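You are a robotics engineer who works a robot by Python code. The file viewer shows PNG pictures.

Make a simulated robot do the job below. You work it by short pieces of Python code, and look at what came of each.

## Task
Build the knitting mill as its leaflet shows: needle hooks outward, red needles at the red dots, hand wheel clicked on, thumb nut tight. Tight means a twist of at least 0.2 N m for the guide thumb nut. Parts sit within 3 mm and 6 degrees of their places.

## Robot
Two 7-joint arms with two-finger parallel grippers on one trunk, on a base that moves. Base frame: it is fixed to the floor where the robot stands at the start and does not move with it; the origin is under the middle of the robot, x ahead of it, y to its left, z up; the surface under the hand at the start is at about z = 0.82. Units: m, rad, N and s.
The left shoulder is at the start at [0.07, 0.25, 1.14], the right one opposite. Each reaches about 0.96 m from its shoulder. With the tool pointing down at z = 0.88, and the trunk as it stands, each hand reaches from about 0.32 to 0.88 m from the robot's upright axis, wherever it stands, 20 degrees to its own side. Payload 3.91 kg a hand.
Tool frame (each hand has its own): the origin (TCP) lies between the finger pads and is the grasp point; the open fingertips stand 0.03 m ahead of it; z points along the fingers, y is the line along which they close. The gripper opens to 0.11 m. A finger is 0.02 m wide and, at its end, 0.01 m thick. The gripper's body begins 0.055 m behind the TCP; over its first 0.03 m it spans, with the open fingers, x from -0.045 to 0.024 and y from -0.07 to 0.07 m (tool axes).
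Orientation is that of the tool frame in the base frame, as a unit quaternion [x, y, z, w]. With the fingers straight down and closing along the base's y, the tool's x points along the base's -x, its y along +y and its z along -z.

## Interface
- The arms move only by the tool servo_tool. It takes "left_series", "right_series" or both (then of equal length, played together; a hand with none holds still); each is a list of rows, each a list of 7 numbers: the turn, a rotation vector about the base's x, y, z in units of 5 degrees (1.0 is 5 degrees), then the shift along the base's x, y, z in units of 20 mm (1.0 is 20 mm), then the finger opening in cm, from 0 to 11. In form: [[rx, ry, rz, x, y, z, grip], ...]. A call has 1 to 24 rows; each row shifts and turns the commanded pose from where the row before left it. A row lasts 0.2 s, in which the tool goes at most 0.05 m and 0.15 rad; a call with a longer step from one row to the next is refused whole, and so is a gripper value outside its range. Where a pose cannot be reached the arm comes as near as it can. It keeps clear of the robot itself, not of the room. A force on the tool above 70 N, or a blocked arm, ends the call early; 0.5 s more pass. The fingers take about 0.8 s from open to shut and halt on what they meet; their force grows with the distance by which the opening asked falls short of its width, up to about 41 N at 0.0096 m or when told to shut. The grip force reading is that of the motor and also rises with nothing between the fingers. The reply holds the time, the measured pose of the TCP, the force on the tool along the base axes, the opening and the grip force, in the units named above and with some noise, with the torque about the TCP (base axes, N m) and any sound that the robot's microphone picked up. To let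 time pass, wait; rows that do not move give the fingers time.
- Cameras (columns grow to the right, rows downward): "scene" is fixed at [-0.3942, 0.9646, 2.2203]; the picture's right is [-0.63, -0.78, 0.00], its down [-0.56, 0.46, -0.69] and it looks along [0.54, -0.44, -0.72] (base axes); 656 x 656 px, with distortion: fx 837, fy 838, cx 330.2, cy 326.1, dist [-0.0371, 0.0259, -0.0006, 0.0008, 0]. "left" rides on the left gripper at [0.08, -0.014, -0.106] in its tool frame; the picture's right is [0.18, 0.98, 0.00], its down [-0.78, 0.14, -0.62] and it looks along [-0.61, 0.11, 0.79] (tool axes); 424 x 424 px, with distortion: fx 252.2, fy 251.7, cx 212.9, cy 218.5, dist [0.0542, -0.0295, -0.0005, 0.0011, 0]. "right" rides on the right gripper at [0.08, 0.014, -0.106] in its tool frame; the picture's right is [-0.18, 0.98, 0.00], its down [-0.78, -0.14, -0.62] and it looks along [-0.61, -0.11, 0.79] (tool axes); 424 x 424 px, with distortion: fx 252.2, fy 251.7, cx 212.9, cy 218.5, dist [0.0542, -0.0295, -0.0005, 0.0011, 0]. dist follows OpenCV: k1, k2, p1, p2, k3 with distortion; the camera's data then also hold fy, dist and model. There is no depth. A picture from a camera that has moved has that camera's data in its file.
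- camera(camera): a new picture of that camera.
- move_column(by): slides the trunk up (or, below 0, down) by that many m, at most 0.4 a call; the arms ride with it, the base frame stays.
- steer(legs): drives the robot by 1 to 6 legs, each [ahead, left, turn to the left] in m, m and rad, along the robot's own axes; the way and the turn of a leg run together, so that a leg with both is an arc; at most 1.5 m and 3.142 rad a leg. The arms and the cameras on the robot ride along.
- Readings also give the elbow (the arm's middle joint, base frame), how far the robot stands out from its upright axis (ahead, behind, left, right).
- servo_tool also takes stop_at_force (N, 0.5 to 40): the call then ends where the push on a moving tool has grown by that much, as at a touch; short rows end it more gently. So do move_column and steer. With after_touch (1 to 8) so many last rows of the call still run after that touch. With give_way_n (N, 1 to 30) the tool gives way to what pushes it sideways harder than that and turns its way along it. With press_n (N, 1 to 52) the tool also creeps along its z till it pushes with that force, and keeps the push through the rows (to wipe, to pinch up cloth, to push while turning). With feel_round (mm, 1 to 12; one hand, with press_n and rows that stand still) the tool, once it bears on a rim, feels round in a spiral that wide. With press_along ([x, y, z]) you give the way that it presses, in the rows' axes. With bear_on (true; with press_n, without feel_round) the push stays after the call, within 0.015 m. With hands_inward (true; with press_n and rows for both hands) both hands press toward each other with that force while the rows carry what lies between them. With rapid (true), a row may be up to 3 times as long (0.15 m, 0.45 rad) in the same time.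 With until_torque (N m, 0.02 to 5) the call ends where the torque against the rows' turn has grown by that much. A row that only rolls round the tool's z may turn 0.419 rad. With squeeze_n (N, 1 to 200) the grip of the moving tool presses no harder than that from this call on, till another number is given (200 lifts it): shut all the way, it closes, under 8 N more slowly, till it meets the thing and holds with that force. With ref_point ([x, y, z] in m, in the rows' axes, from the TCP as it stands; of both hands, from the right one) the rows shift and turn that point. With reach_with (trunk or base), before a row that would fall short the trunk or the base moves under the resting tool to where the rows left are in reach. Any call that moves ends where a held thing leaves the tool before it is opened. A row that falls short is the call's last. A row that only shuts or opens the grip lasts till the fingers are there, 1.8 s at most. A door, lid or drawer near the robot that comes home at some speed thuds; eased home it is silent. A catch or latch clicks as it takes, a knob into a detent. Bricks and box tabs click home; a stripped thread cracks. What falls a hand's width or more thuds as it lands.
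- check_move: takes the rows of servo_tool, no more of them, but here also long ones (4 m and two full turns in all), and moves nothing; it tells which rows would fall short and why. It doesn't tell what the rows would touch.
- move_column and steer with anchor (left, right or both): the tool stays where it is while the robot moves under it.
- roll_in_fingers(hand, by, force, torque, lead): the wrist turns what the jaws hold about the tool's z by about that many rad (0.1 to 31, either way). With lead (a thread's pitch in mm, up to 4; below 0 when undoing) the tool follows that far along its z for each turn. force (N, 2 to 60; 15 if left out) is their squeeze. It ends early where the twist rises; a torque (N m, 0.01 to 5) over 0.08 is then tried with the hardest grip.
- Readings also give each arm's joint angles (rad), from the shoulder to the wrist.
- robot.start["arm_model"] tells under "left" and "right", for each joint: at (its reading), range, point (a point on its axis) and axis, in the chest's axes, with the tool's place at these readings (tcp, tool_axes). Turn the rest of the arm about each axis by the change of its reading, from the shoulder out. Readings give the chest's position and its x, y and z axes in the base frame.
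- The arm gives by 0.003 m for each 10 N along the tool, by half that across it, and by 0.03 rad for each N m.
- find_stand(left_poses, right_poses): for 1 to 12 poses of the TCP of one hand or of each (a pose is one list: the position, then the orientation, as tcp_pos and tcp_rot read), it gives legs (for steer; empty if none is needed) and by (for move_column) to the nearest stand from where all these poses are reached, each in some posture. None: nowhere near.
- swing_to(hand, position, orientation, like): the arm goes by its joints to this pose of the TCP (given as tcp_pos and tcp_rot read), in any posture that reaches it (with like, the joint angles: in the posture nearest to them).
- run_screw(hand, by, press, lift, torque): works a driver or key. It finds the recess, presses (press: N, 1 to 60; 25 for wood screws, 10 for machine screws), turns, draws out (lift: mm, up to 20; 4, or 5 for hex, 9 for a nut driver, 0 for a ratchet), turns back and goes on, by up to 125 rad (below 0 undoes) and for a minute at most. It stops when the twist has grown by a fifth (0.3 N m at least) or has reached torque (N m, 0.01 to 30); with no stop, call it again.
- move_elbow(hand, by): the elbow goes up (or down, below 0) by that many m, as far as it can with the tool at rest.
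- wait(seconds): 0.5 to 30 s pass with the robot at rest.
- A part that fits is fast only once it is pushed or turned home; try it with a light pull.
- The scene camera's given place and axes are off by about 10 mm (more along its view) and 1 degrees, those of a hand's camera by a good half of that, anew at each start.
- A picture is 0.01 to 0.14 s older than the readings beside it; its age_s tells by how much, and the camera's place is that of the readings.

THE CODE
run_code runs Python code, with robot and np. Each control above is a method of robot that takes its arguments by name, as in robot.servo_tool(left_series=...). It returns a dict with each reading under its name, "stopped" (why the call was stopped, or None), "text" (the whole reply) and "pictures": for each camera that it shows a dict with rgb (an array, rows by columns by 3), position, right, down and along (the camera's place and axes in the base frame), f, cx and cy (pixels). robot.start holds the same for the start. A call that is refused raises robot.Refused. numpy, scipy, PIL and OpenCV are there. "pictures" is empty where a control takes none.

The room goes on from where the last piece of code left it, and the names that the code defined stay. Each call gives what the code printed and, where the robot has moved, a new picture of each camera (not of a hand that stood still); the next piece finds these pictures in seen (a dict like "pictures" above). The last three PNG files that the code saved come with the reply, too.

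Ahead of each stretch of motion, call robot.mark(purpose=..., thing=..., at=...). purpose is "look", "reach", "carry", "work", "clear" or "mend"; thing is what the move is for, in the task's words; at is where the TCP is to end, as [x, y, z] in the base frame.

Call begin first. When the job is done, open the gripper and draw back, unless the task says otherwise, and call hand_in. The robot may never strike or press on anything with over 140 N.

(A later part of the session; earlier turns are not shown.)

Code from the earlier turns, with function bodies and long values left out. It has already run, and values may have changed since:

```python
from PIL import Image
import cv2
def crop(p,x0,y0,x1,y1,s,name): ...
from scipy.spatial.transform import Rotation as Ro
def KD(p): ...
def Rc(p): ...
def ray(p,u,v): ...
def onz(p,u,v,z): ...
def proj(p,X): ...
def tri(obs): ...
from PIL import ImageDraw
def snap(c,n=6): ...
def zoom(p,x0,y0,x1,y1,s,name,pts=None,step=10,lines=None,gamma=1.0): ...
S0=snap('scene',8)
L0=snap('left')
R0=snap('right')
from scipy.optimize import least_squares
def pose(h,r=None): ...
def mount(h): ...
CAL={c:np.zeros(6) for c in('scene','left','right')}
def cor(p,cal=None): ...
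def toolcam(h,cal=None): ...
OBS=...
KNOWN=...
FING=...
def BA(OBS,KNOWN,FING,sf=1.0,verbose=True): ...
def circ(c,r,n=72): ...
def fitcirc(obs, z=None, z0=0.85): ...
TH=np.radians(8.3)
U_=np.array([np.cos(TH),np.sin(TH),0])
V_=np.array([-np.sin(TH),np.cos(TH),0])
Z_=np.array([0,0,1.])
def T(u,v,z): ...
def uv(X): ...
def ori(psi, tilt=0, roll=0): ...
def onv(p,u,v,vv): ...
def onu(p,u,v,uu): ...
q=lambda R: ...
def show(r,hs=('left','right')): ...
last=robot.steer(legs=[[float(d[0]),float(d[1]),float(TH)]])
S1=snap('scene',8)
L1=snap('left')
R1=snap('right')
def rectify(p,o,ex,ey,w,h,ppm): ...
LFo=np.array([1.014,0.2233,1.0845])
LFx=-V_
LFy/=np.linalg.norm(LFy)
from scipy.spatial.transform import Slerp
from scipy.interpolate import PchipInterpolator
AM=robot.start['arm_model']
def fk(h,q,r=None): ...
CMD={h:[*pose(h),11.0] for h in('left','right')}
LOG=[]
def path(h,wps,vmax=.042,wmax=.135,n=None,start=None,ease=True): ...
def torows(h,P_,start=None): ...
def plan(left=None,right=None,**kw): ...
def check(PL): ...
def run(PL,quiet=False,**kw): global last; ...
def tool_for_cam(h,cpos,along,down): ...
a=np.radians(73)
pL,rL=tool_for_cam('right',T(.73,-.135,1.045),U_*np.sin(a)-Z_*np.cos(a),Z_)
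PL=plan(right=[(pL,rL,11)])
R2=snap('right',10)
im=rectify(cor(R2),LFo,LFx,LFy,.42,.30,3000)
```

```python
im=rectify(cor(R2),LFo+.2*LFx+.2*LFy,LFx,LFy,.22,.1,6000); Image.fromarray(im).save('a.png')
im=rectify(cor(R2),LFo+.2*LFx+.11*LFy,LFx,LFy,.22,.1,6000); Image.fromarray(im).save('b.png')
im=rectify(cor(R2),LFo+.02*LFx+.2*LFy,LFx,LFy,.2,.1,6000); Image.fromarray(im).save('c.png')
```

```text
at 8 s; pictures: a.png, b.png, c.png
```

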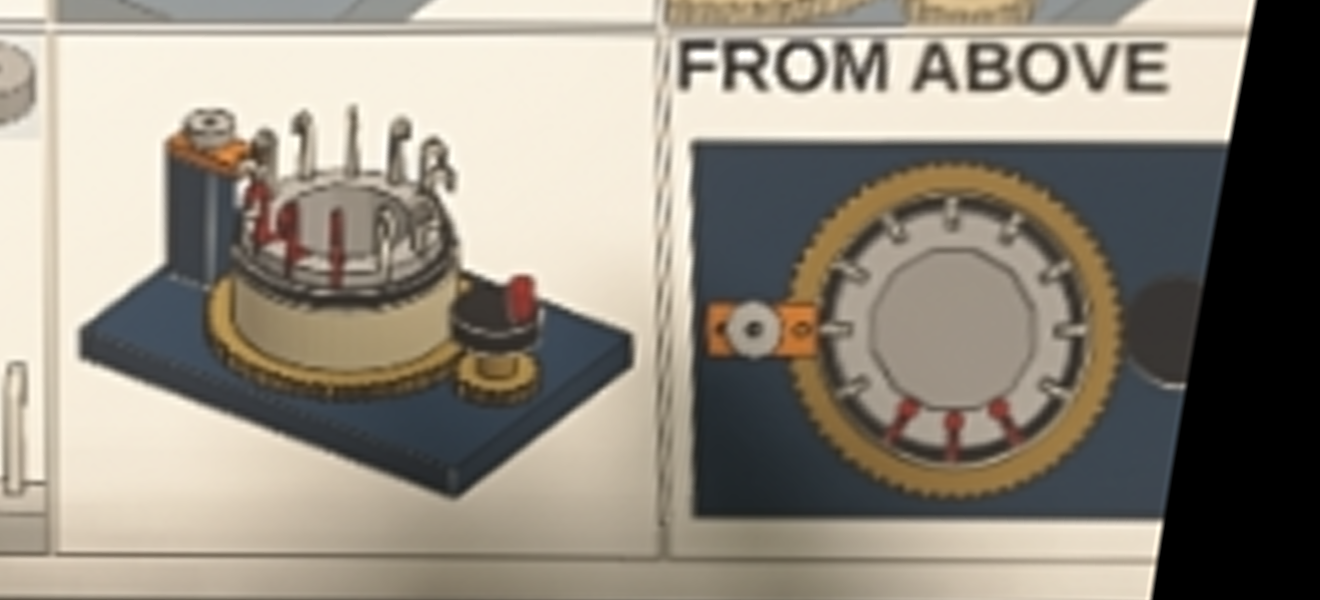

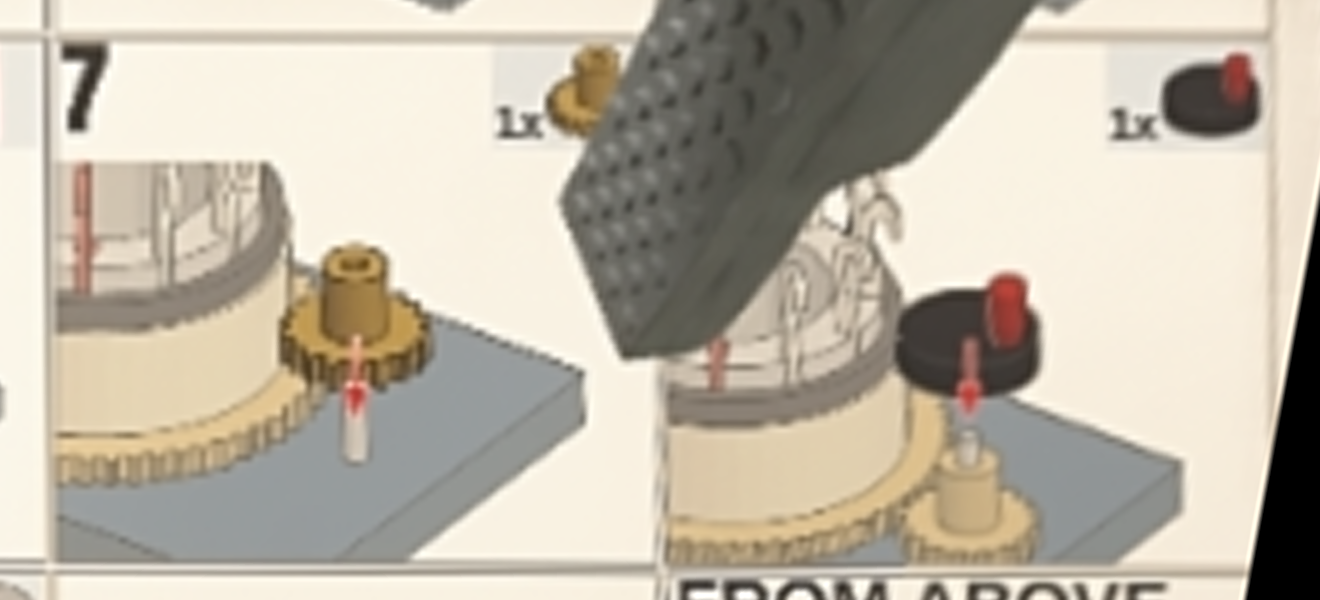

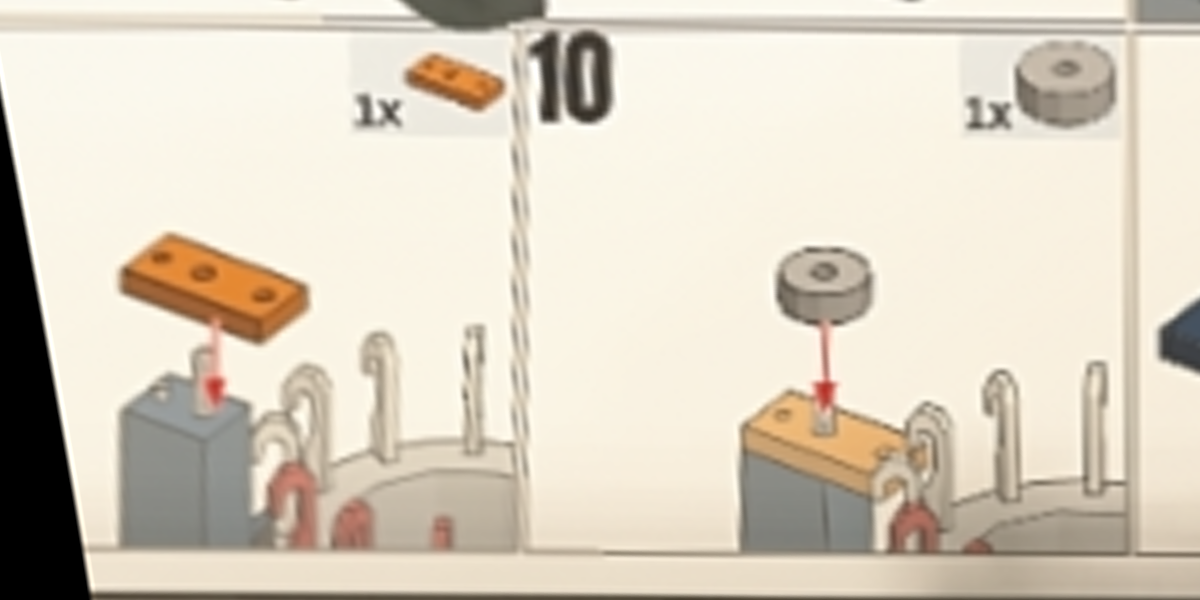

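```python
def zp(X,Y,x0,y0,s): return (X/s+x0-.5,Y/s+y0-.5)
a=lambda X,Y:(S1,*zp(X,Y,170,340,6)); b=lambda X,Y:(L0,*zp(X,Y,200,100,4.5)); c=lambda X,Y:(L1,*zp(X,Y,0,20,4.5)); d=lambda X,Y:(R1,*zp(X,Y,230,0,4.5))
e=lambda X,Y:(R1,*zp(X,Y,0,100,4.5)); f_=lambda X,Y:(S1,*zp(X,Y,255,190,5.5))
OBS.update(dot1=[a(582,291),b(506,362),d(832,123)],dot2=[a(545,336),b(590,350)],dot3=[a(486,364),b(657,373),c(22,299)],
  axle=[a(697,147),b(180,405),d(351,371)],stud=[a(235,366),b(900,562),c(323,588)],pin=[a(205,424),c(421,575)],
  nut=[(S0,143,393.3),c(605,927)],knob=[a(177,790),c(794,300)],
  pinion=[f_(676,122),e(59,691)],matB=[(S0,213,508.5),c(921,44)],matA=[(S0,93.5,400),c(783,1053)])
OBS['g_3'].append(d(74,967));OBS['g_mid'].append(d(111,967));OBS['g_1'].append(d(165,967))
OBS['stA_near'].append(d(229,775));OBS['stA_far'].append(d(235,1003));OBS['stB_near'].append(c(138,722));OBS['stD_near'].append(c(660,751))
OBS['rk1_fl'].append(e(207,168))
del OBS['bFL'],OBS['bNR']
for i,p in enumerate((S0,L0,R0,S1,L1,R1,R2)): p['id']=i
def BA(OBS,KNOWN,FING,sf=1.0,verbose=True,extra=None):
    names=list(OBS); X0=np.array([tri([(cor(p),u,v) for p,u,v in OBS[n]])[0] for n in names])
    cams=('scene','left','right'); pics={id(o[0]):o[0] for n in names for o in OBS[n] if o[0]['cam']!='scene'}; pk=list(pics); npk=len(pk)
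    def un(x): return {c:x[6*i:6*i+6] for i,c in enumerate(cams)},x[18:21],x[21:21+6*npk].reshape(-1,6),x[21+6*npk:].reshape(-1,3)
    def res(x,lab=None):
        cal,fp,dp,X=un(x); o=[]; cache={}
        def C(p):
            if id(p) not in cache: cache[id(p)]=cor(p,cal if p['cam']=='scene' else {p['cam']:cal[p['cam']]+dp[pk.index(id(p))]})
            return cache[id(p)]
        for n,Xi in zip(names,X):
            for p,u,v in OBS[n]:
                e=(proj(C(p),Xi)[0]-[u,v]); o+=list(e/.5)
                if lab is not None: lab.append((n,p['cam'],e))
        for p,u,v,Xi in KNOWN:
            e=proj(C(p),Xi)[0]-[u,v]; o+=list(e/1.2)
            if lab is not None: lab.append(('known',p['cam'],e))
        tc={h:toolcam(h,cal) for h in('left','right')}
        for h,u,v,Xi in FING:
            Y=np.array(Xi)+[np.sign(Xi[0])*fp[0],np.sign(Xi[1])*fp[1],fp[2]]
            e=proj(tc[h],Y)[0]-[u,v]; o+=list(e/sf)
            if lab is not None: lab.append(('fing',h,e))
        o+=list(fp/[.001,.0007,.001])+list((dp/[.002,.002,.002,.0008,.0008,.0008]).ravel())
        for c in cams:
            k=1 if c=='scene' else .6
            o+=list(cal[c][:3]/(.0175*k))+list(cal[c][3:]/(np.array([.01,.01,.025])*k))
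        return np.array(o)
    x=least_squares(res,np.r_[np.concatenate([CAL[c] for c in cams]),0,0,0,np.zeros(6*npk),X0.ravel()],x_scale=.01,loss='soft_l1',f_scale=1.5).x
    cal,fp,dp,X=un(x); lab=[]; res(x,lab)
    for k,dd in zip(pk,dp): pics[k]['dp']=dd
    if verbose:
        print(cal,fp);print(dp)
        print('rms',np.sqrt(np.mean([l[2]**2 for l in lab])),[(l[0],l[1],np.round(l[2],1)) for l in lab if np.abs(l[2]).max()>1.2])
    return cal,dict(zip(names,X))
def cc(p): return cor(p,{p['cam']:CAL[p['cam']]+p.get('dp',0)})
cal,PT=BA(OBS,KNOWN,FING); CAL.update(cal)
for k,v in PT.items(): print(k,uv(v))
```

```text
{'scene': array([-0.0209, -0.012 ,  0.002 , -0.0037, -0.0007,  0.0001]), 'left': array([-0.0058, -0.0002, -0.007 , -0.0027, -0.0056, -0.0009]), 'right': array([-0.001 , -0.0004,  0.0073, -0.0018,  0.0039,  0.015 ])} [-0.0007  0.0002 -0.0006]
[[-0.0004  0.0001  0.0018  0.0002  0.0001 -0.0002]
 [ 0.0008 -0.0002 -0.0007 -0.0001 -0.0004  0.0004]
 [-0.0003 -0.     -0.0018 -0.0001  0.0002 -0.0001]
 [-0.0011  0.0004  0.0003  0.0001  0.0006 -0.0001]]
rms 0.25771289467136765 [('known', 'scene', array([-0.3, -1.6]))]
stA_near [0.7236 0.2531 0.8325]
stA_far [0.8315 0.2533 0.8332]
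g_mid [0.8016 0.2038 0.8351]
g_1 [0.8054 0.2253 0.8353]
g_3 [0.7981 0.1891 0.836 ]
stB_near [0.7227 0.3372 0.8343]
stD_near [0.6987 0.5195 0.8336]
stud [0.596 0.467 0.948]
rk1_fl [ 0.5972 -0.0682  0.8568]
rk1_nlb [ 0.575  -0.0694  0.8284]
rk1_nr [ 0.5748 -0.2979  0.8505]
rk2_nr [ 0.675  -0.2983  0.8509]
matC [ 0.4762 -0.3182  0.823 ]
tabC [ 0.4677 -0.3624  0.8207]
n13 [ 0.584  -0.2019  0.856 ]
n22 [ 0.6875 -0.2418  0.8524]
n24 [ 0.6862 -0.1646  0.8543]
n26 [ 0.6858 -0.0878  0.8558]
n13t [ 0.5867 -0.2065  0.924 ]
n24t [ 0.6874 -0.1691  0.9235]
dot1 [0.5538 0.356  0.9186]
dot2 [0.5494 0.3774 0.9185]
dot3 [0.556  0.3982 0.9177]
axle [0.5864 0.2722 0.893 ]
pin [0.5985 0.4807 0.9284]
nut [0.7885 0.499  0.8334]
knob [0.5338 0.5582 0.8713]
pinion [ 0.7839 -0.2493  0.8661]
matB [0.4791 0.58   0.8246]
matA [0.8596 0.5775 0.8233]
at 8 s; pictures: none, as the robot has not moved
```

```python
from scipy.ndimage import map_coordinates, gaussian_filter1d
def samp(img,xy):
    return np.stack([map_coordinates(img[...,k].astype(float),[xy[...,1],xy[...,0]],order=1,mode='nearest') for k in range(3)],-1)
def edge_pts(p,X,Xt,k=3,score=None,thr=10):
    # X: 3D points, Xt: the same points moved a little to the 'outer' side along the curve normal is found from neighbours
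    a=proj(p,X); t=proj(p,Xt)-a; t/=np.linalg.norm(t,axis=1)[:,None]; n=np.c_[t[:,1],-t[:,0]]
    s=np.arange(-k-1.5,k+1.51,.25); xy=a[:,None]+s[None,:,None]*n[:,None]
    I=(samp(p['rgb'],xy)+samp(p['rgb'],xy+.7*t[:,None])+samp(p['rgb'],xy-.7*t[:,None]))/3
    if score is None: G=np.linalg.norm(gaussian_filter1d(I,2,axis=1,order=1),axis=2)*4
    else: G=np.abs(gaussian_filter1d(score(I),2,axis=1,order=1))*4
    G2=G*np.exp(-(s/(2.0*k))**2); G2[:,:6]=0;G2[:,-6:]=0
    j=G2.argmax(1); i=np.arange(len(a)); j=np.clip(j,1,len(s)-2)
    den=G[i,j-1]-2*G[i,j]+G[i,j+1]; off=np.clip(np.where(den<0,.5*(G[i,j-1]-G[i,j+1])/np.minimum(den,-1e-6),0),-1,1)
    m=a+(s[j]+off*.25)[:,None]*n; H,W=p['rgb'].shape[:2]
    ok=(G[i,j]>thr)&(m[:,0]>2)&(m[:,0]<W-3)&(m[:,1]>2)&(m[:,1]<H-3)&(j>6)&(j<len(s)-7)
    return m,n,ok
def arc(c,r,angs,nrm=None):
    a=np.radians(np.asarray(angs,float))+TH; e=np.c_[np.cos(a),np.sin(a),0*a]
    if nrm is not None: e=Ro.from_rotvec([nrm[0],nrm[1],0]).apply(e)
    return np.asarray(c)+r*e
def fit_curves(items,x0,prior=None,ks=(3,2,1.5),thr=10,ret=False):
    # items: list of (pic, fn(x,eps)->3D pts, score)
    x=np.array(x0,float); xp=x.copy()
    for k in ks:
        E=[edge_pts(it[0],it[1](x,0),it[1](x,.01),k,it[2] if len(it)>2 else None,thr) for it in items]
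        def res(x):
            o=[(((proj(it[0],it[1](x,0))-m)*n).sum(1))[ok] for it,(m,n,ok) in zip(items,E)]
            if prior is not None: o.append((x-xp)/np.array(prior)*.3)
            return np.concatenate(o)
        s=least_squares(res,x,x_scale=.001,loss='cauchy',f_scale=.4); x=s.x
    info=[(int(ok.sum()),round(float(np.median(np.abs((((proj(it[0],it[1](x,0))-m)*n).sum(1))[ok]))),2) if ok.any() else None) for it,(m,n,ok) in zip(items,E)]
    return (x,info,E) if ret else (x,info)
A=lambda a,b,s=3:np.arange(a,b+.1,s)
def circfn(angs,dr=0,dz=0,ir=3): return lambda x,e:arc(T(x[0],x[1],x[2]+dz),x[ir]+dr,np.asarray(angs)+e)
full=A(0,357); noslot=np.array([a for a in full if 5<a%30<25])
cS,cL0,cL1,cR1=cc(S1),cc(L0),cc(L1),cc(R1)
x,info=fit_curves([(p,circfn(noslot)) for p in(cS,cL0,cL1,cR1)],[.591,.376,.918,.0546]); print('cyl',x,info); CY=x
items=[(p,circfn(full)) for p in(cc(S0),cL0,cL1,cR1)]
x,info=fit_curves(items,[.762,.362,.845,.0558]); print('gear in',x,info); GI=x
x,info=fit_curves(items,[.762,.362,.845,.079]); print('gear out',x,info); GO=x
def over(p,box,s,name,curves,**k): zoom(p,*box,s,name,lines=[proj(p,c) for c in curves],**k)
cv=lambda x,dz=0,r=None:circ(T(x[0],x[1],x[2]+dz),r or x[3])
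cs=[cv(CY),cv(GI),cv(GO),cv(GI,-.012)]
over(cL0,(220,130,380,290),6,'a.png',cs); over(cR1,(280,0,424,230),4.5,'b.png',cs); over(cL1,(0,40,130,250),5,'c.png',cs)
```

```text
cyl [0.5913 0.3756 0.9177 0.0545] [(84, 0.11), (69, 0.16), (34, 0.15), (40, 0.16)]
gear in [0.7664 0.3614 0.8419 0.0556] [(119, 0.56), (114, 0.4), (76, 0.57), (63, 0.31)]
gear out [0.7669 0.3632 0.8441 0.0796] [(99, 0.63), (83, 0.71), (52, 0.71), (82, 0.49)]
at 8 s; pictures: a.png, b.png, c.png
```

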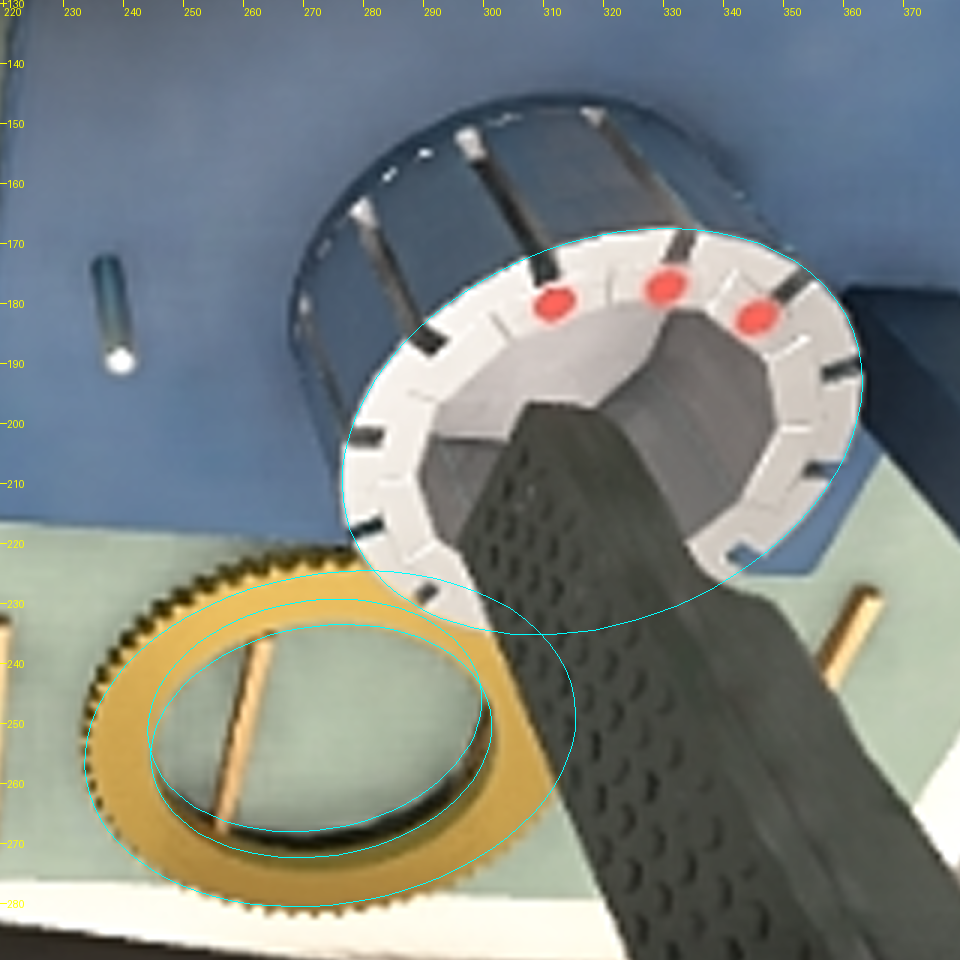

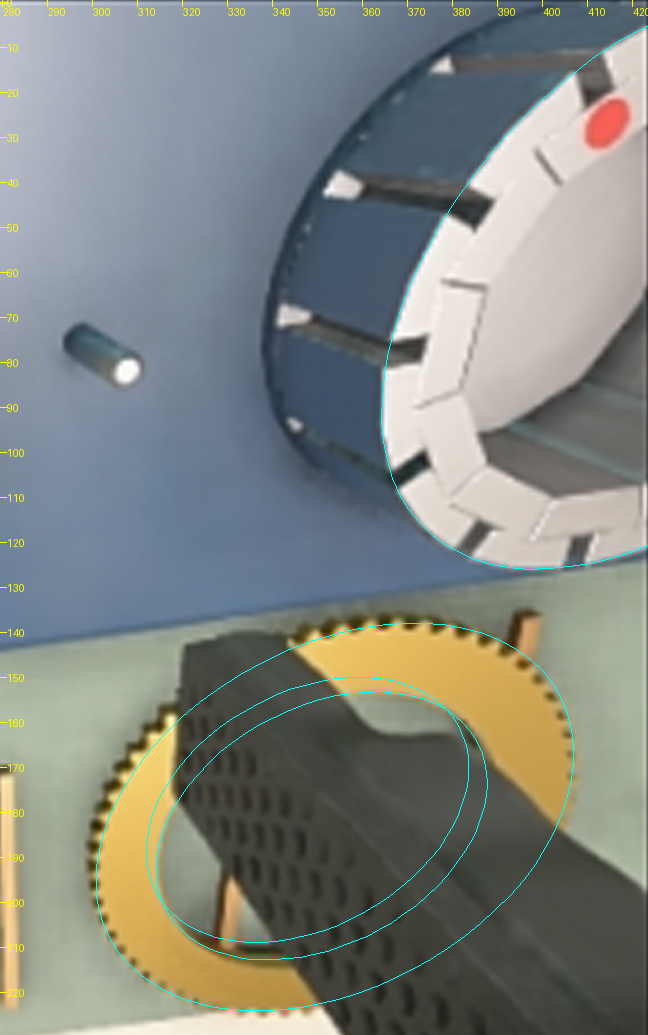

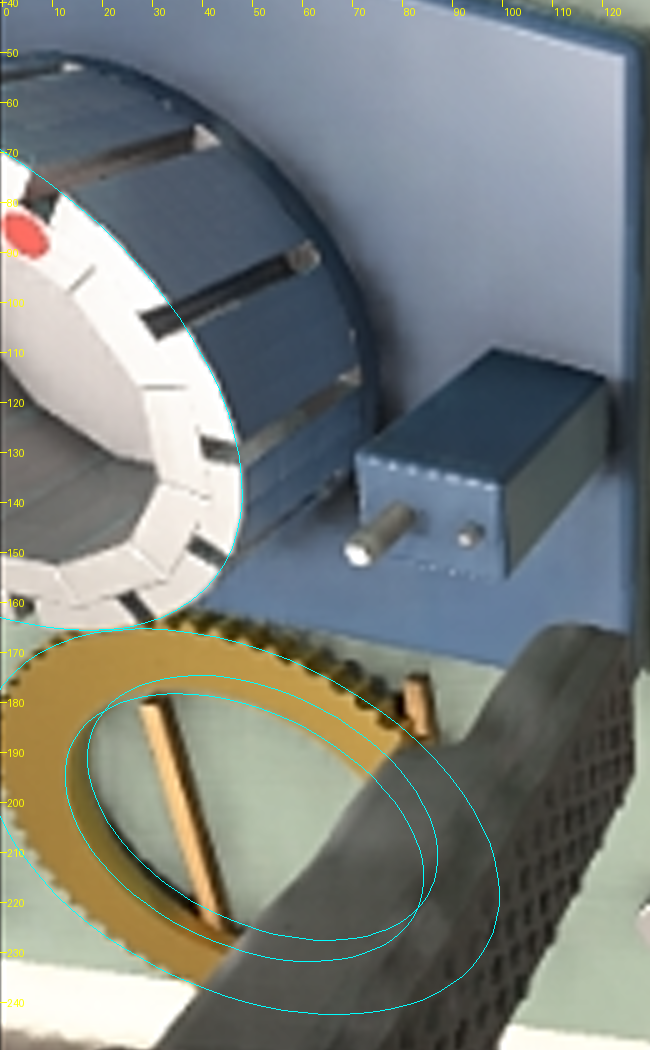

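```python
D8=8.3
def ringpose(c,phi,rad,zc,beta=20):
    R=ori(phi+D8,-beta); a=np.radians(phi)
    return T(c[0]+rad*np.cos(a),c[1]+rad*np.sin(a),zc)-R.apply([.01,0,.03]),R
Gc=(.766,.363); Mc=(.5913,.3756)
def both(c,phi,rad,zc,g=6): return dict(left=(*ringpose(c,phi,rad,zc),g),right=(*ringpose(c,phi+180,rad,zc),g))
seq=[both(Gc,90,.084,.885),both(Gc,90,.074,.8385),both(Gc,90,.074,.965),both(Mc,30,.074,.965),both(Mc,30,.074,.85)]
via=(T(.76,.09,1.0),ori(-40,3),8)
def chk(seq,first=None):
    rows={}
    for h in seq[0]:
        rows[h+'_series']=torows(h,([first[h]] if first else [])+[s[h] for s in seq])
    return robot.check_move(**rows)['text']
print(chk(seq,dict(left=(T(.68,.54,1.02),ori(55,-10),8),right=via)))
for s in seq: print([uv(s[h][0]) for h in s])
```

```text
every row is in reach
[array([0.766 , 0.4667, 0.9098]), array([0.766 , 0.2593, 0.9098])]
[array([0.766 , 0.4567, 0.8633]), array([0.766 , 0.2693, 0.8633])]
[array([0.766 , 0.4567, 0.9898]), array([0.766 , 0.2693, 0.9898])]
[array([0.6724, 0.4224, 0.9898]), array([0.5102, 0.3288, 0.9898])]
[array([0.6724, 0.4224, 0.8748]), array([0.5102, 0.3288, 0.8748])]
at 8 s; pictures: scene
```

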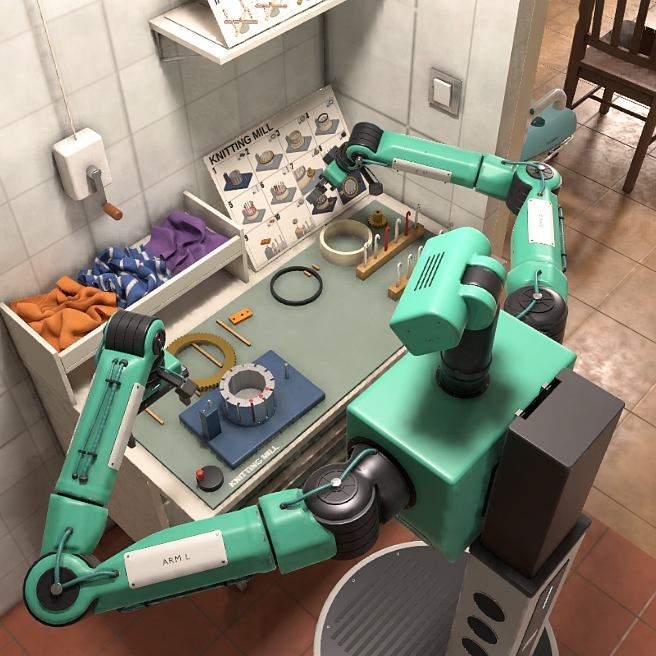

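```python
robot.mark(purpose='reach',thing='ring gear',at=list(seq[1]['right'][0]))
hv=both(Gc,90,.084,.875)
PL=plan(left=[(T(.69,.53,1.03),ori(60,-11),8),hv['left']],right=[via,hv['right']])
print(len(PL['left']))
run(PL)
L3=snap('left');R3=snap('right');S3=snap('scene',3)
cs=[cv(GI),cv(GO)]
over(cc(L3),(0,0,424,290),2.5,'a.png',cs,step=20); over(cc(R3),(0,0,424,290),2.5,'b.png',cs,step=20)
```

```text
17
stopped None t 12.6
left uv [0.7662 0.4654 0.901 ] psi 98.6 z [ 0.0433 -0.3389 -0.9398] open 0.0607 gf 0.0 F [0.3, 0.3, 0.0] M [-0.01, -0.01, -0.02]
   q [1.396, 0.66, -1.452, 1.485, 1.676, -1.319, 2.36] elbow [0.4946 0.7832 1.0873]
right uv [0.7655 0.2566 0.9003] psi -81.9 z [-0.0492  0.3373 -0.9401] open 0.0602 gf 0.2 F [-1.0, 0.2, 0.3] M [0.0, 0.03, 0.03]
   q [1.292, 0.433, -1.292, 1.428, -1.644, 1.403, -0.632] elbow [ 0.5283 -0.0969  1.0459]
["left joints allow a turn about the tool's z of: [5.236, -0.698]", "right joints allow a turn about the tool's z of: [3.665, -2.269]"]
   err mm [ 0.2041 -1.2895  1.2294] deg [-0.0363  0.4103  0.1094]
   err mm [-0.5422 -2.7535  0.5294] deg [-0.0762  0.038  -0.1378]
at 13 s; pictures: scene, right, left, a.png, b.png
```

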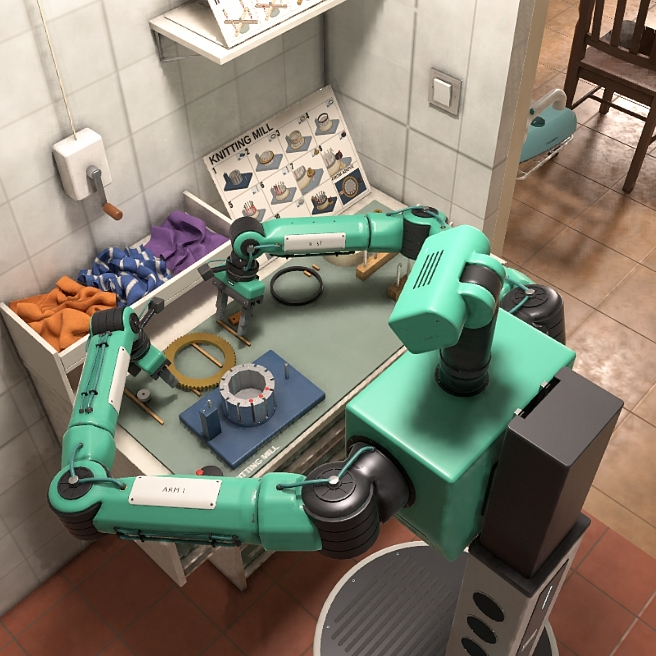

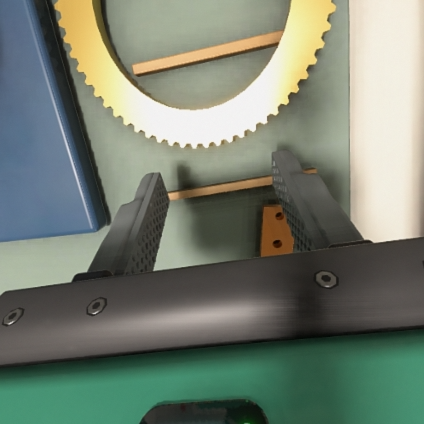

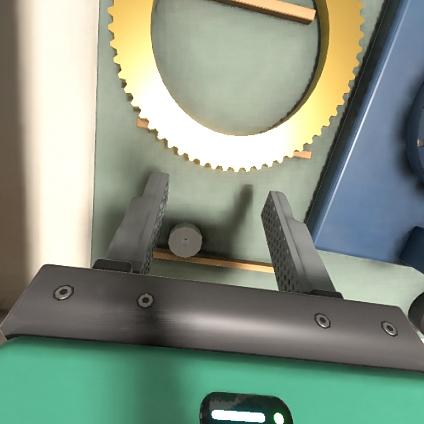

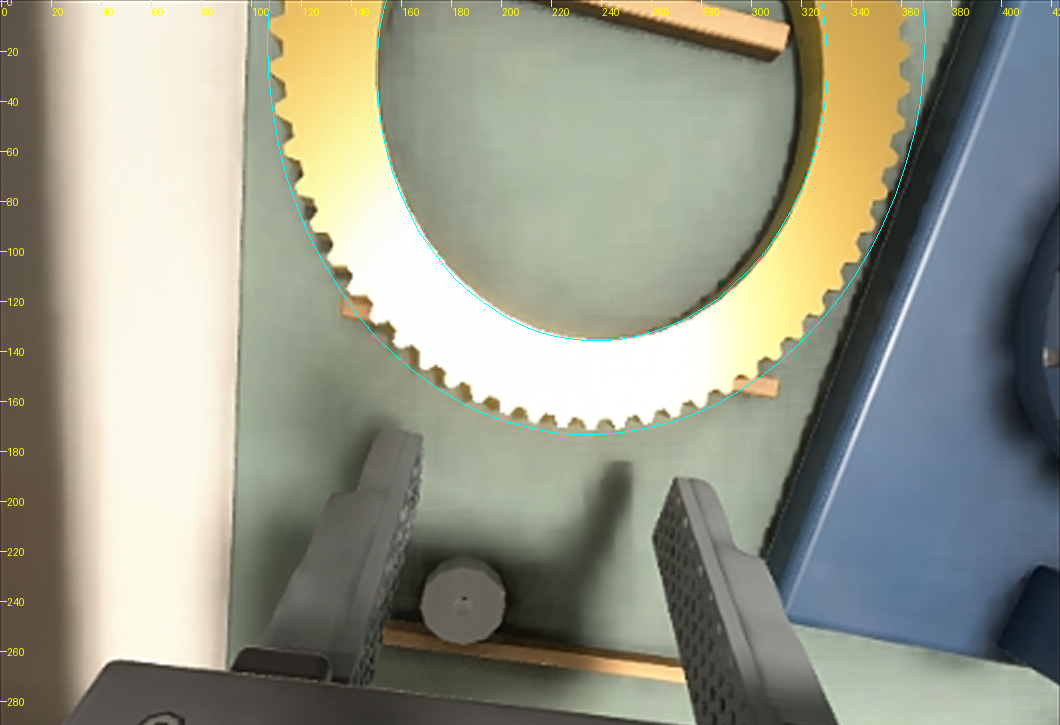

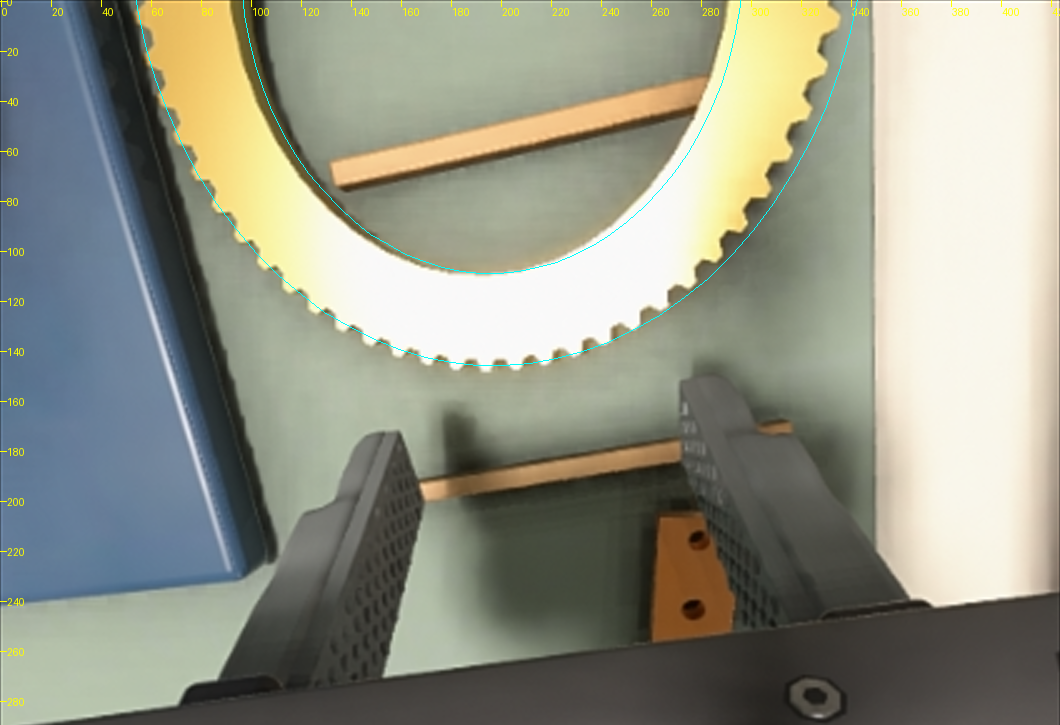

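```python
zoom(L3,130,150,320,280,5.5,'a.png'); zoom(R3,110,130,330,270,5,'b.png')
cL3,cR3=cc(L3),cc(R3)
yel=lambda I:np.minimum(I[...,0],255)*1.0
for nm,its in(('L',[(cL3,circfn(A(30,200)),yel)]),('R',[(cR3,circfn(A(200,350)),yel)]),('LR',[(cL3,circfn(A(30,200)),yel),(cR3,circfn(A(200,350)),yel)])):
    print(nm,fit_curves(its,[.7655,.3615,.843,.0556],prior=[.01,.01,.002,.002]))
```

```text
L (array([0.7655, 0.3623, 0.8427, 0.0545]), [(55, 0.34)])
R (array([0.7636, 0.361 , 0.8428, 0.0549]), [(50, 0.23)])
LR (array([0.7635, 0.3616, 0.8359, 0.0549]), [(48, 0.16), (39, 0.41)])
at 13 s; pictures: a.png, b.png
```

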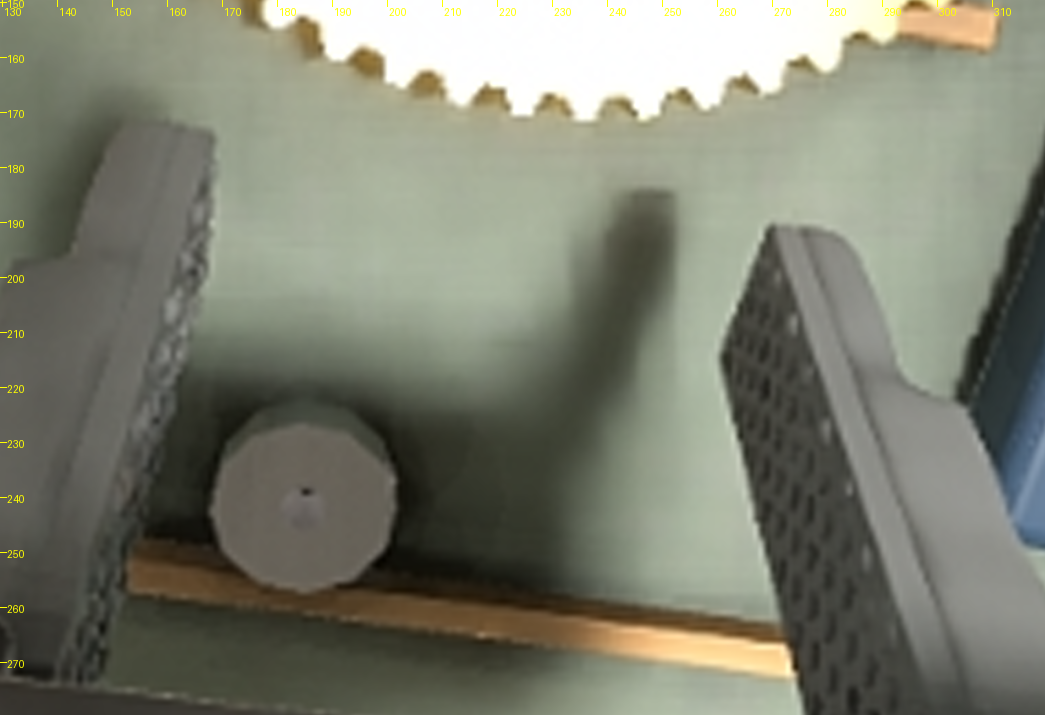

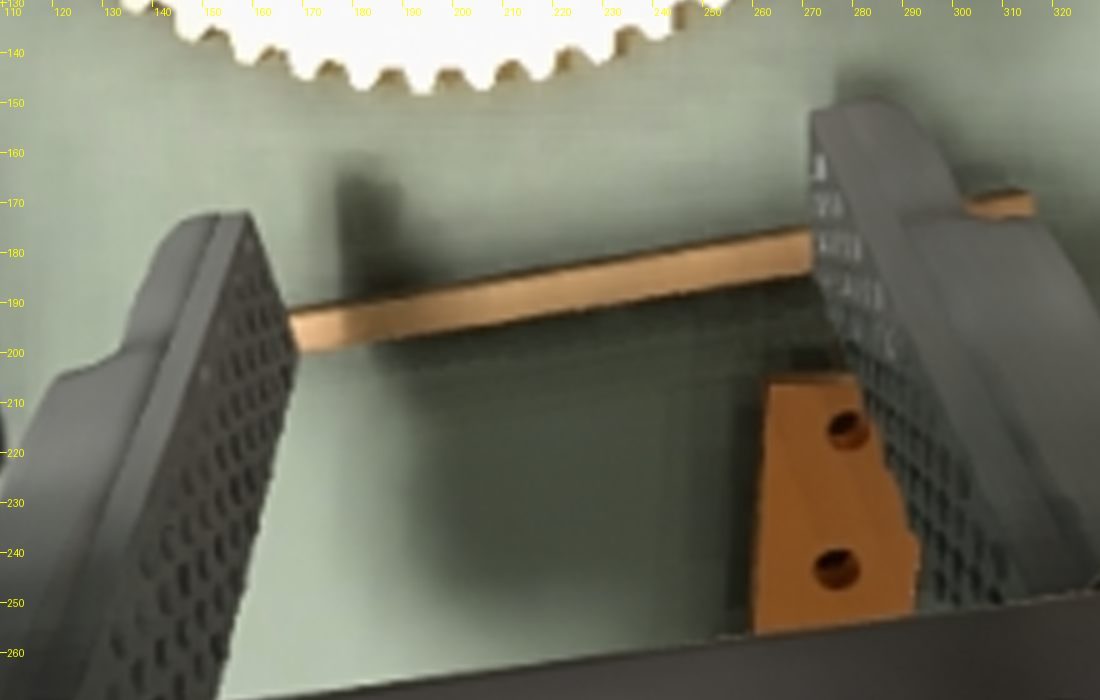

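```python
OBS['stB_near']+=[(L3,313,13.5),(R3,133.5,68.5)]; OBS['stA_far'].append((R3,315,170))
OBS['g_1'].append((R3,279,215.2)); OBS['g_mid'].append((R3,276.8,242.7)); OBS['nut'].append((L3,184.3,241.7))
OBS['stC_near']=[(L3,310,155.3),(R1,397.3,137),(L1,82.8,176.7)]
FING+=[('left',269.6,190.7,[.01,.0303,.03]),('left',260.5,213.8,[-.01,.0303,.03]),('left',168.3,173.5,[.01,-.0303,.03]),
       ('right',271.5,151.7,[.01,.0301,.03]),('right',159,171.8,[.01,-.0301,.03]),('right',169.3,199.3,[-.01,-.0301,.03])]
cal,PT=BA(OBS,KNOWN,FING); CAL.update(cal)
for k in('stA_near','stA_far','stB_near','stC_near','g_1','g_mid','g_3','nut','stud','pin','axle','dot2'): print(k,uv(PT[k]))
def top(p,c,half,z,ppm): # view from above: right=-v, up=+u
    return rectify(p,T(c[0]+half,c[1]+half,z),-V_,-U_,2*half,2*half,ppm)
def marks(im,c,half,ppm,circles=(),pts=()):
    im=Image.fromarray(im); d=ImageDraw.Draw(im); f=lambda u,v:((c[1]+half-v)*ppm,(c[0]+half-u)*ppm)
    for u,v,r in circles:
        X,Y=f(u,v); d.ellipse([X-r*ppm,Y-r*ppm,X+r*ppm,Y+r*ppm],outline=(0,255,255))
    for u,v in pts:
        X,Y=f(u,v); d.ellipse([X-2,Y-2,X+2,Y+2],fill=(255,0,255))
    return np.array(im)
Gc=(.765,.362)
ims=[marks(top(cc(p),Gc,.09,.843,3000),Gc,.09,3000,[(*Gc,.079),(*Gc,.0555)]) for p in(L3,R3,L0,S0)]
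Image.fromarray(np.vstack([np.hstack(ims[:2]),np.hstack(ims[2:])])).save('a.png')
```

```text
{'scene': array([-0.0203, -0.0115,  0.0033, -0.0048, -0.    ,  0.0023]), 'left': array([-0.0075,  0.0003, -0.0055, -0.0028, -0.0053, -0.0021]), 'right': array([-0.0001,  0.0025,  0.0088, -0.0023,  0.0045,  0.0136])} [-0.0006  0.0007 -0.0009]
[[-0.0002  0.0006  0.0016  0.0004  0.0001 -0.0002]
 [ 0.0008 -0.0004 -0.0007 -0.0002 -0.0003  0.0004]
 [-0.0002  0.0011  0.0004  0.0014  0.0001 -0.    ]
 [-0.0006 -0.0003 -0.0024 -0.0002  0.0003 -0.0002]
 [-0.0003  0.0007  0.0008  0.001   0.0002  0.0002]
 [-0.0008  0.0004  0.0003  0.0001  0.0005 -0.0001]]
rms 0.2650239153756798 [('known', 'scene', array([-0.2, -1.4]))]
stA_near [0.7225 0.2536 0.8351]
stA_far [0.8305 0.2537 0.8356]
stB_near [0.7228 0.337  0.8358]
stC_near [0.6985 0.4208 0.8373]
g_1 [0.803  0.2261 0.8389]
g_mid [0.7993 0.2046 0.8387]
g_3 [0.7966 0.1898 0.8388]
nut [0.7813 0.5016 0.844 ]
stud [0.5956 0.4671 0.95  ]
pin [0.5982 0.4806 0.9302]
axle [0.5859 0.2726 0.895 ]
dot2 [0.5491 0.3776 0.9204]
at 13 s; pictures: a.png
```

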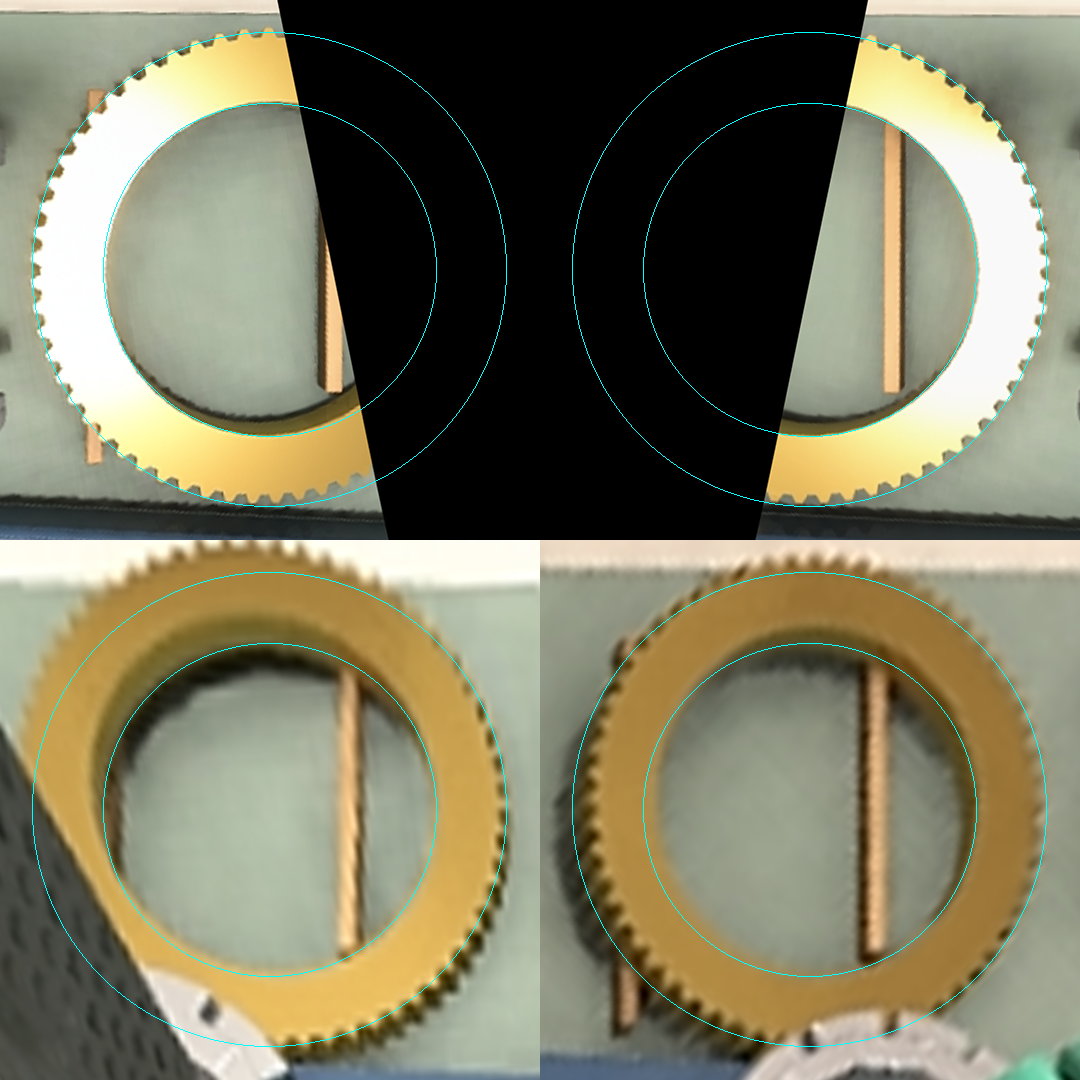

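```python
cS0,cS,cL0,cL1,cR1,cL3,cR3=[cc(p) for p in(S0,S1,L0,L1,R1,L3,R3)]
# use only arcs where the inner top edge is a true silhouette (near side as seen from the camera)
def sil(p,c,r,inner=True,lo=.25):
    an=A(0,357); P_=arc(T(*c),r,an); e=(P_-T(*c))/r; d=p['position']-P_; d[:,2]=0; d/=np.linalg.norm(d,axis=1)[:,None]
    s=(e*d).sum(1); return an[s>lo] if inner else an[s<-lo]
c0=(.765,.362,.85)
its=[(p,circfn(sil(p,c0,.055))) for p in(cS0,cL0,cL1,cR1)]+[(cL3,circfn(A(20,200)),yel),(cR3,circfn(A(180,340)),yel)]
x,info=fit_curves(its,[.765,.362,.850,.054],ks=(2,1.5,1.5)); print(x,info); GI=x
Gc=x[:2]
ims=[marks(top(p,Gc,.09,x[2],3000),Gc,.09,3000,[(*Gc,.077),(*Gc,x[3])]) for p in(cL3,cR3,cL0,cS0)]
Image.fromarray(np.vstack([np.hstack(ims[:2]),np.hstack(ims[2:])])).save('a.png')
x,info=fit_curves([(p,circfn(noslot)) for p in(cS,cL0,cL1,cR1)],[.591,.376,.919,.0546]); print('cyl',x,info); CY=x
```

```text
[0.765  0.3612 0.8449 0.0555] [(49, 0.6), (45, 0.31), (28, 0.39), (27, 0.36), (54, 0.32), (54, 0.32)]
cyl [0.5908 0.3758 0.9197 0.0545] [(84, 0.12), (71, 0.2), (35, 0.16), (40, 0.18)]
at 13 s; pictures: a.png
```

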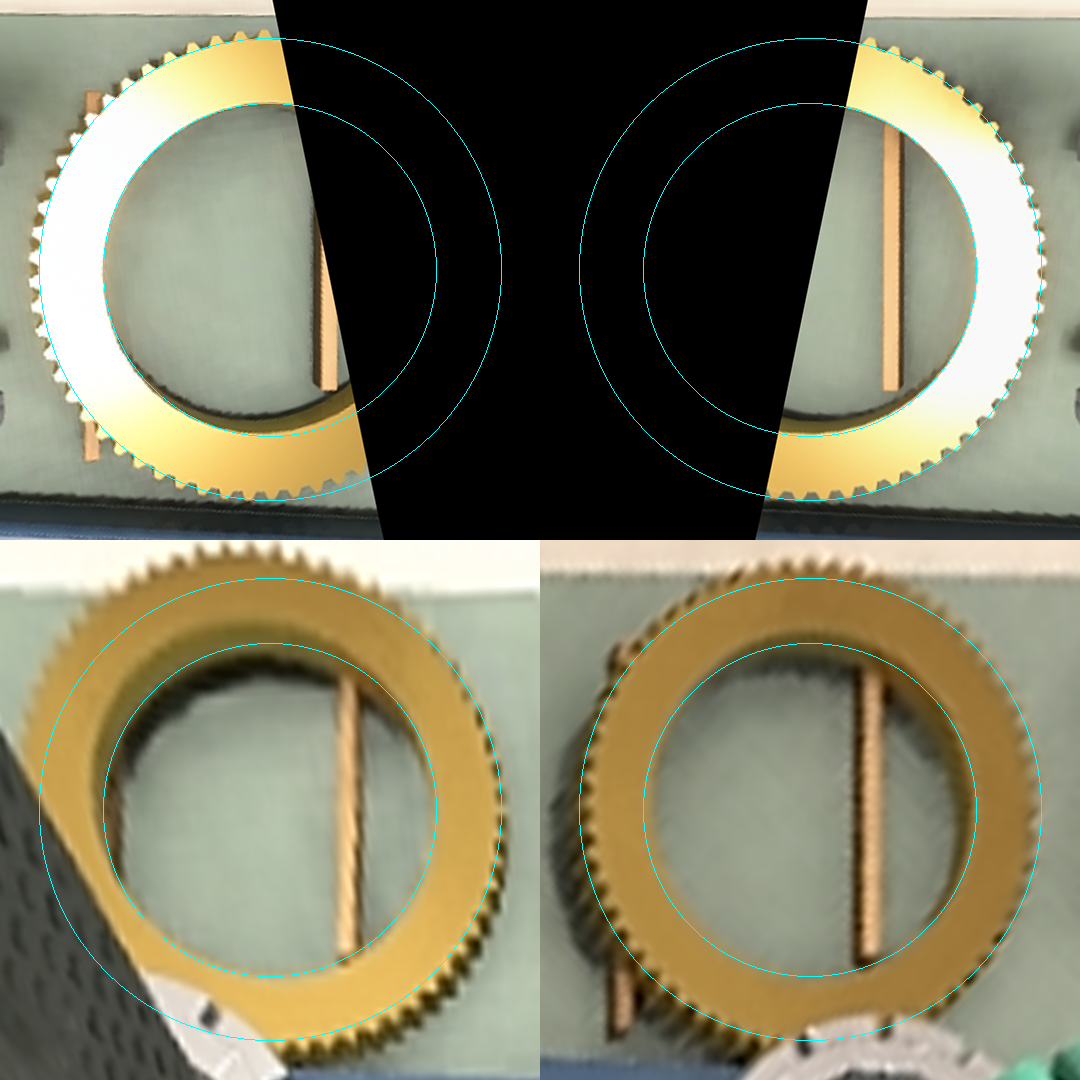

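```python
def tcirc(angs,dr=0,dz=0):
    def fn(x,e):
        Rt=Ro.from_rotvec(x[4]*U_+x[5]*V_)
        return T(x[0],x[1],x[2])+Rt.apply(arc([0,0,dz],x[3]+dr,np.asarray(angs)+e))
    return fn
its=[(p,tcirc(sil(p,c0,.055))) for p in(cS0,cL0,cL1,cR1)]+[(cL3,tcirc(A(20,140)),yel),(cR3,tcirc(A(220,340)),yel)]
x,info=fit_curves(its,[.765,.362,.847,.055,.05,-.06],ks=(2.5,1.5,1.5)); print(x,info,np.degrees(x[4:])); GI=x
def toptilt(p,x,half,ppm):
    Rt=Ro.from_rotvec(x[4]*U_+x[5]*V_); u_,v_=Rt.apply(U_),Rt.apply(V_)
    return rectify(p,T(*x[:3])+half*u_+half*v_,-v_,-u_,2*half,2*half,ppm)
Gc=x[:2]
ims=[marks(toptilt(p,x,.09,3000),Gc,.09,3000,[(*Gc,.078),(*Gc,x[3])]) for p in(cL3,cR3,cL0,cS0)]
Image.fromarray(np.vstack([np.hstack(ims[:2]),np.hstack(ims[2:])])).save('a.png')
cs=[tcirc(full)(x,0),tcirc(full,0,-.010)(x,0),tcirc(full,.0225)(x,0),tcirc(full,.0225,-.010)(x,0)]
over(cS0,(155,322,245,402),11,'b.png',cs); over(cL1,(0,150,100,245),10,'c.png',cs)
```

```text
[ 0.7648  0.3613  0.8475  0.0556  0.0539 -0.0526] [(47, 0.11), (45, 0.07), (29, 0.14), (26, 0.55), (41, 0.18), (41, 0.27)] [ 3.0893 -3.0165]
at 13 s; pictures: a.png, b.png, c.png
```

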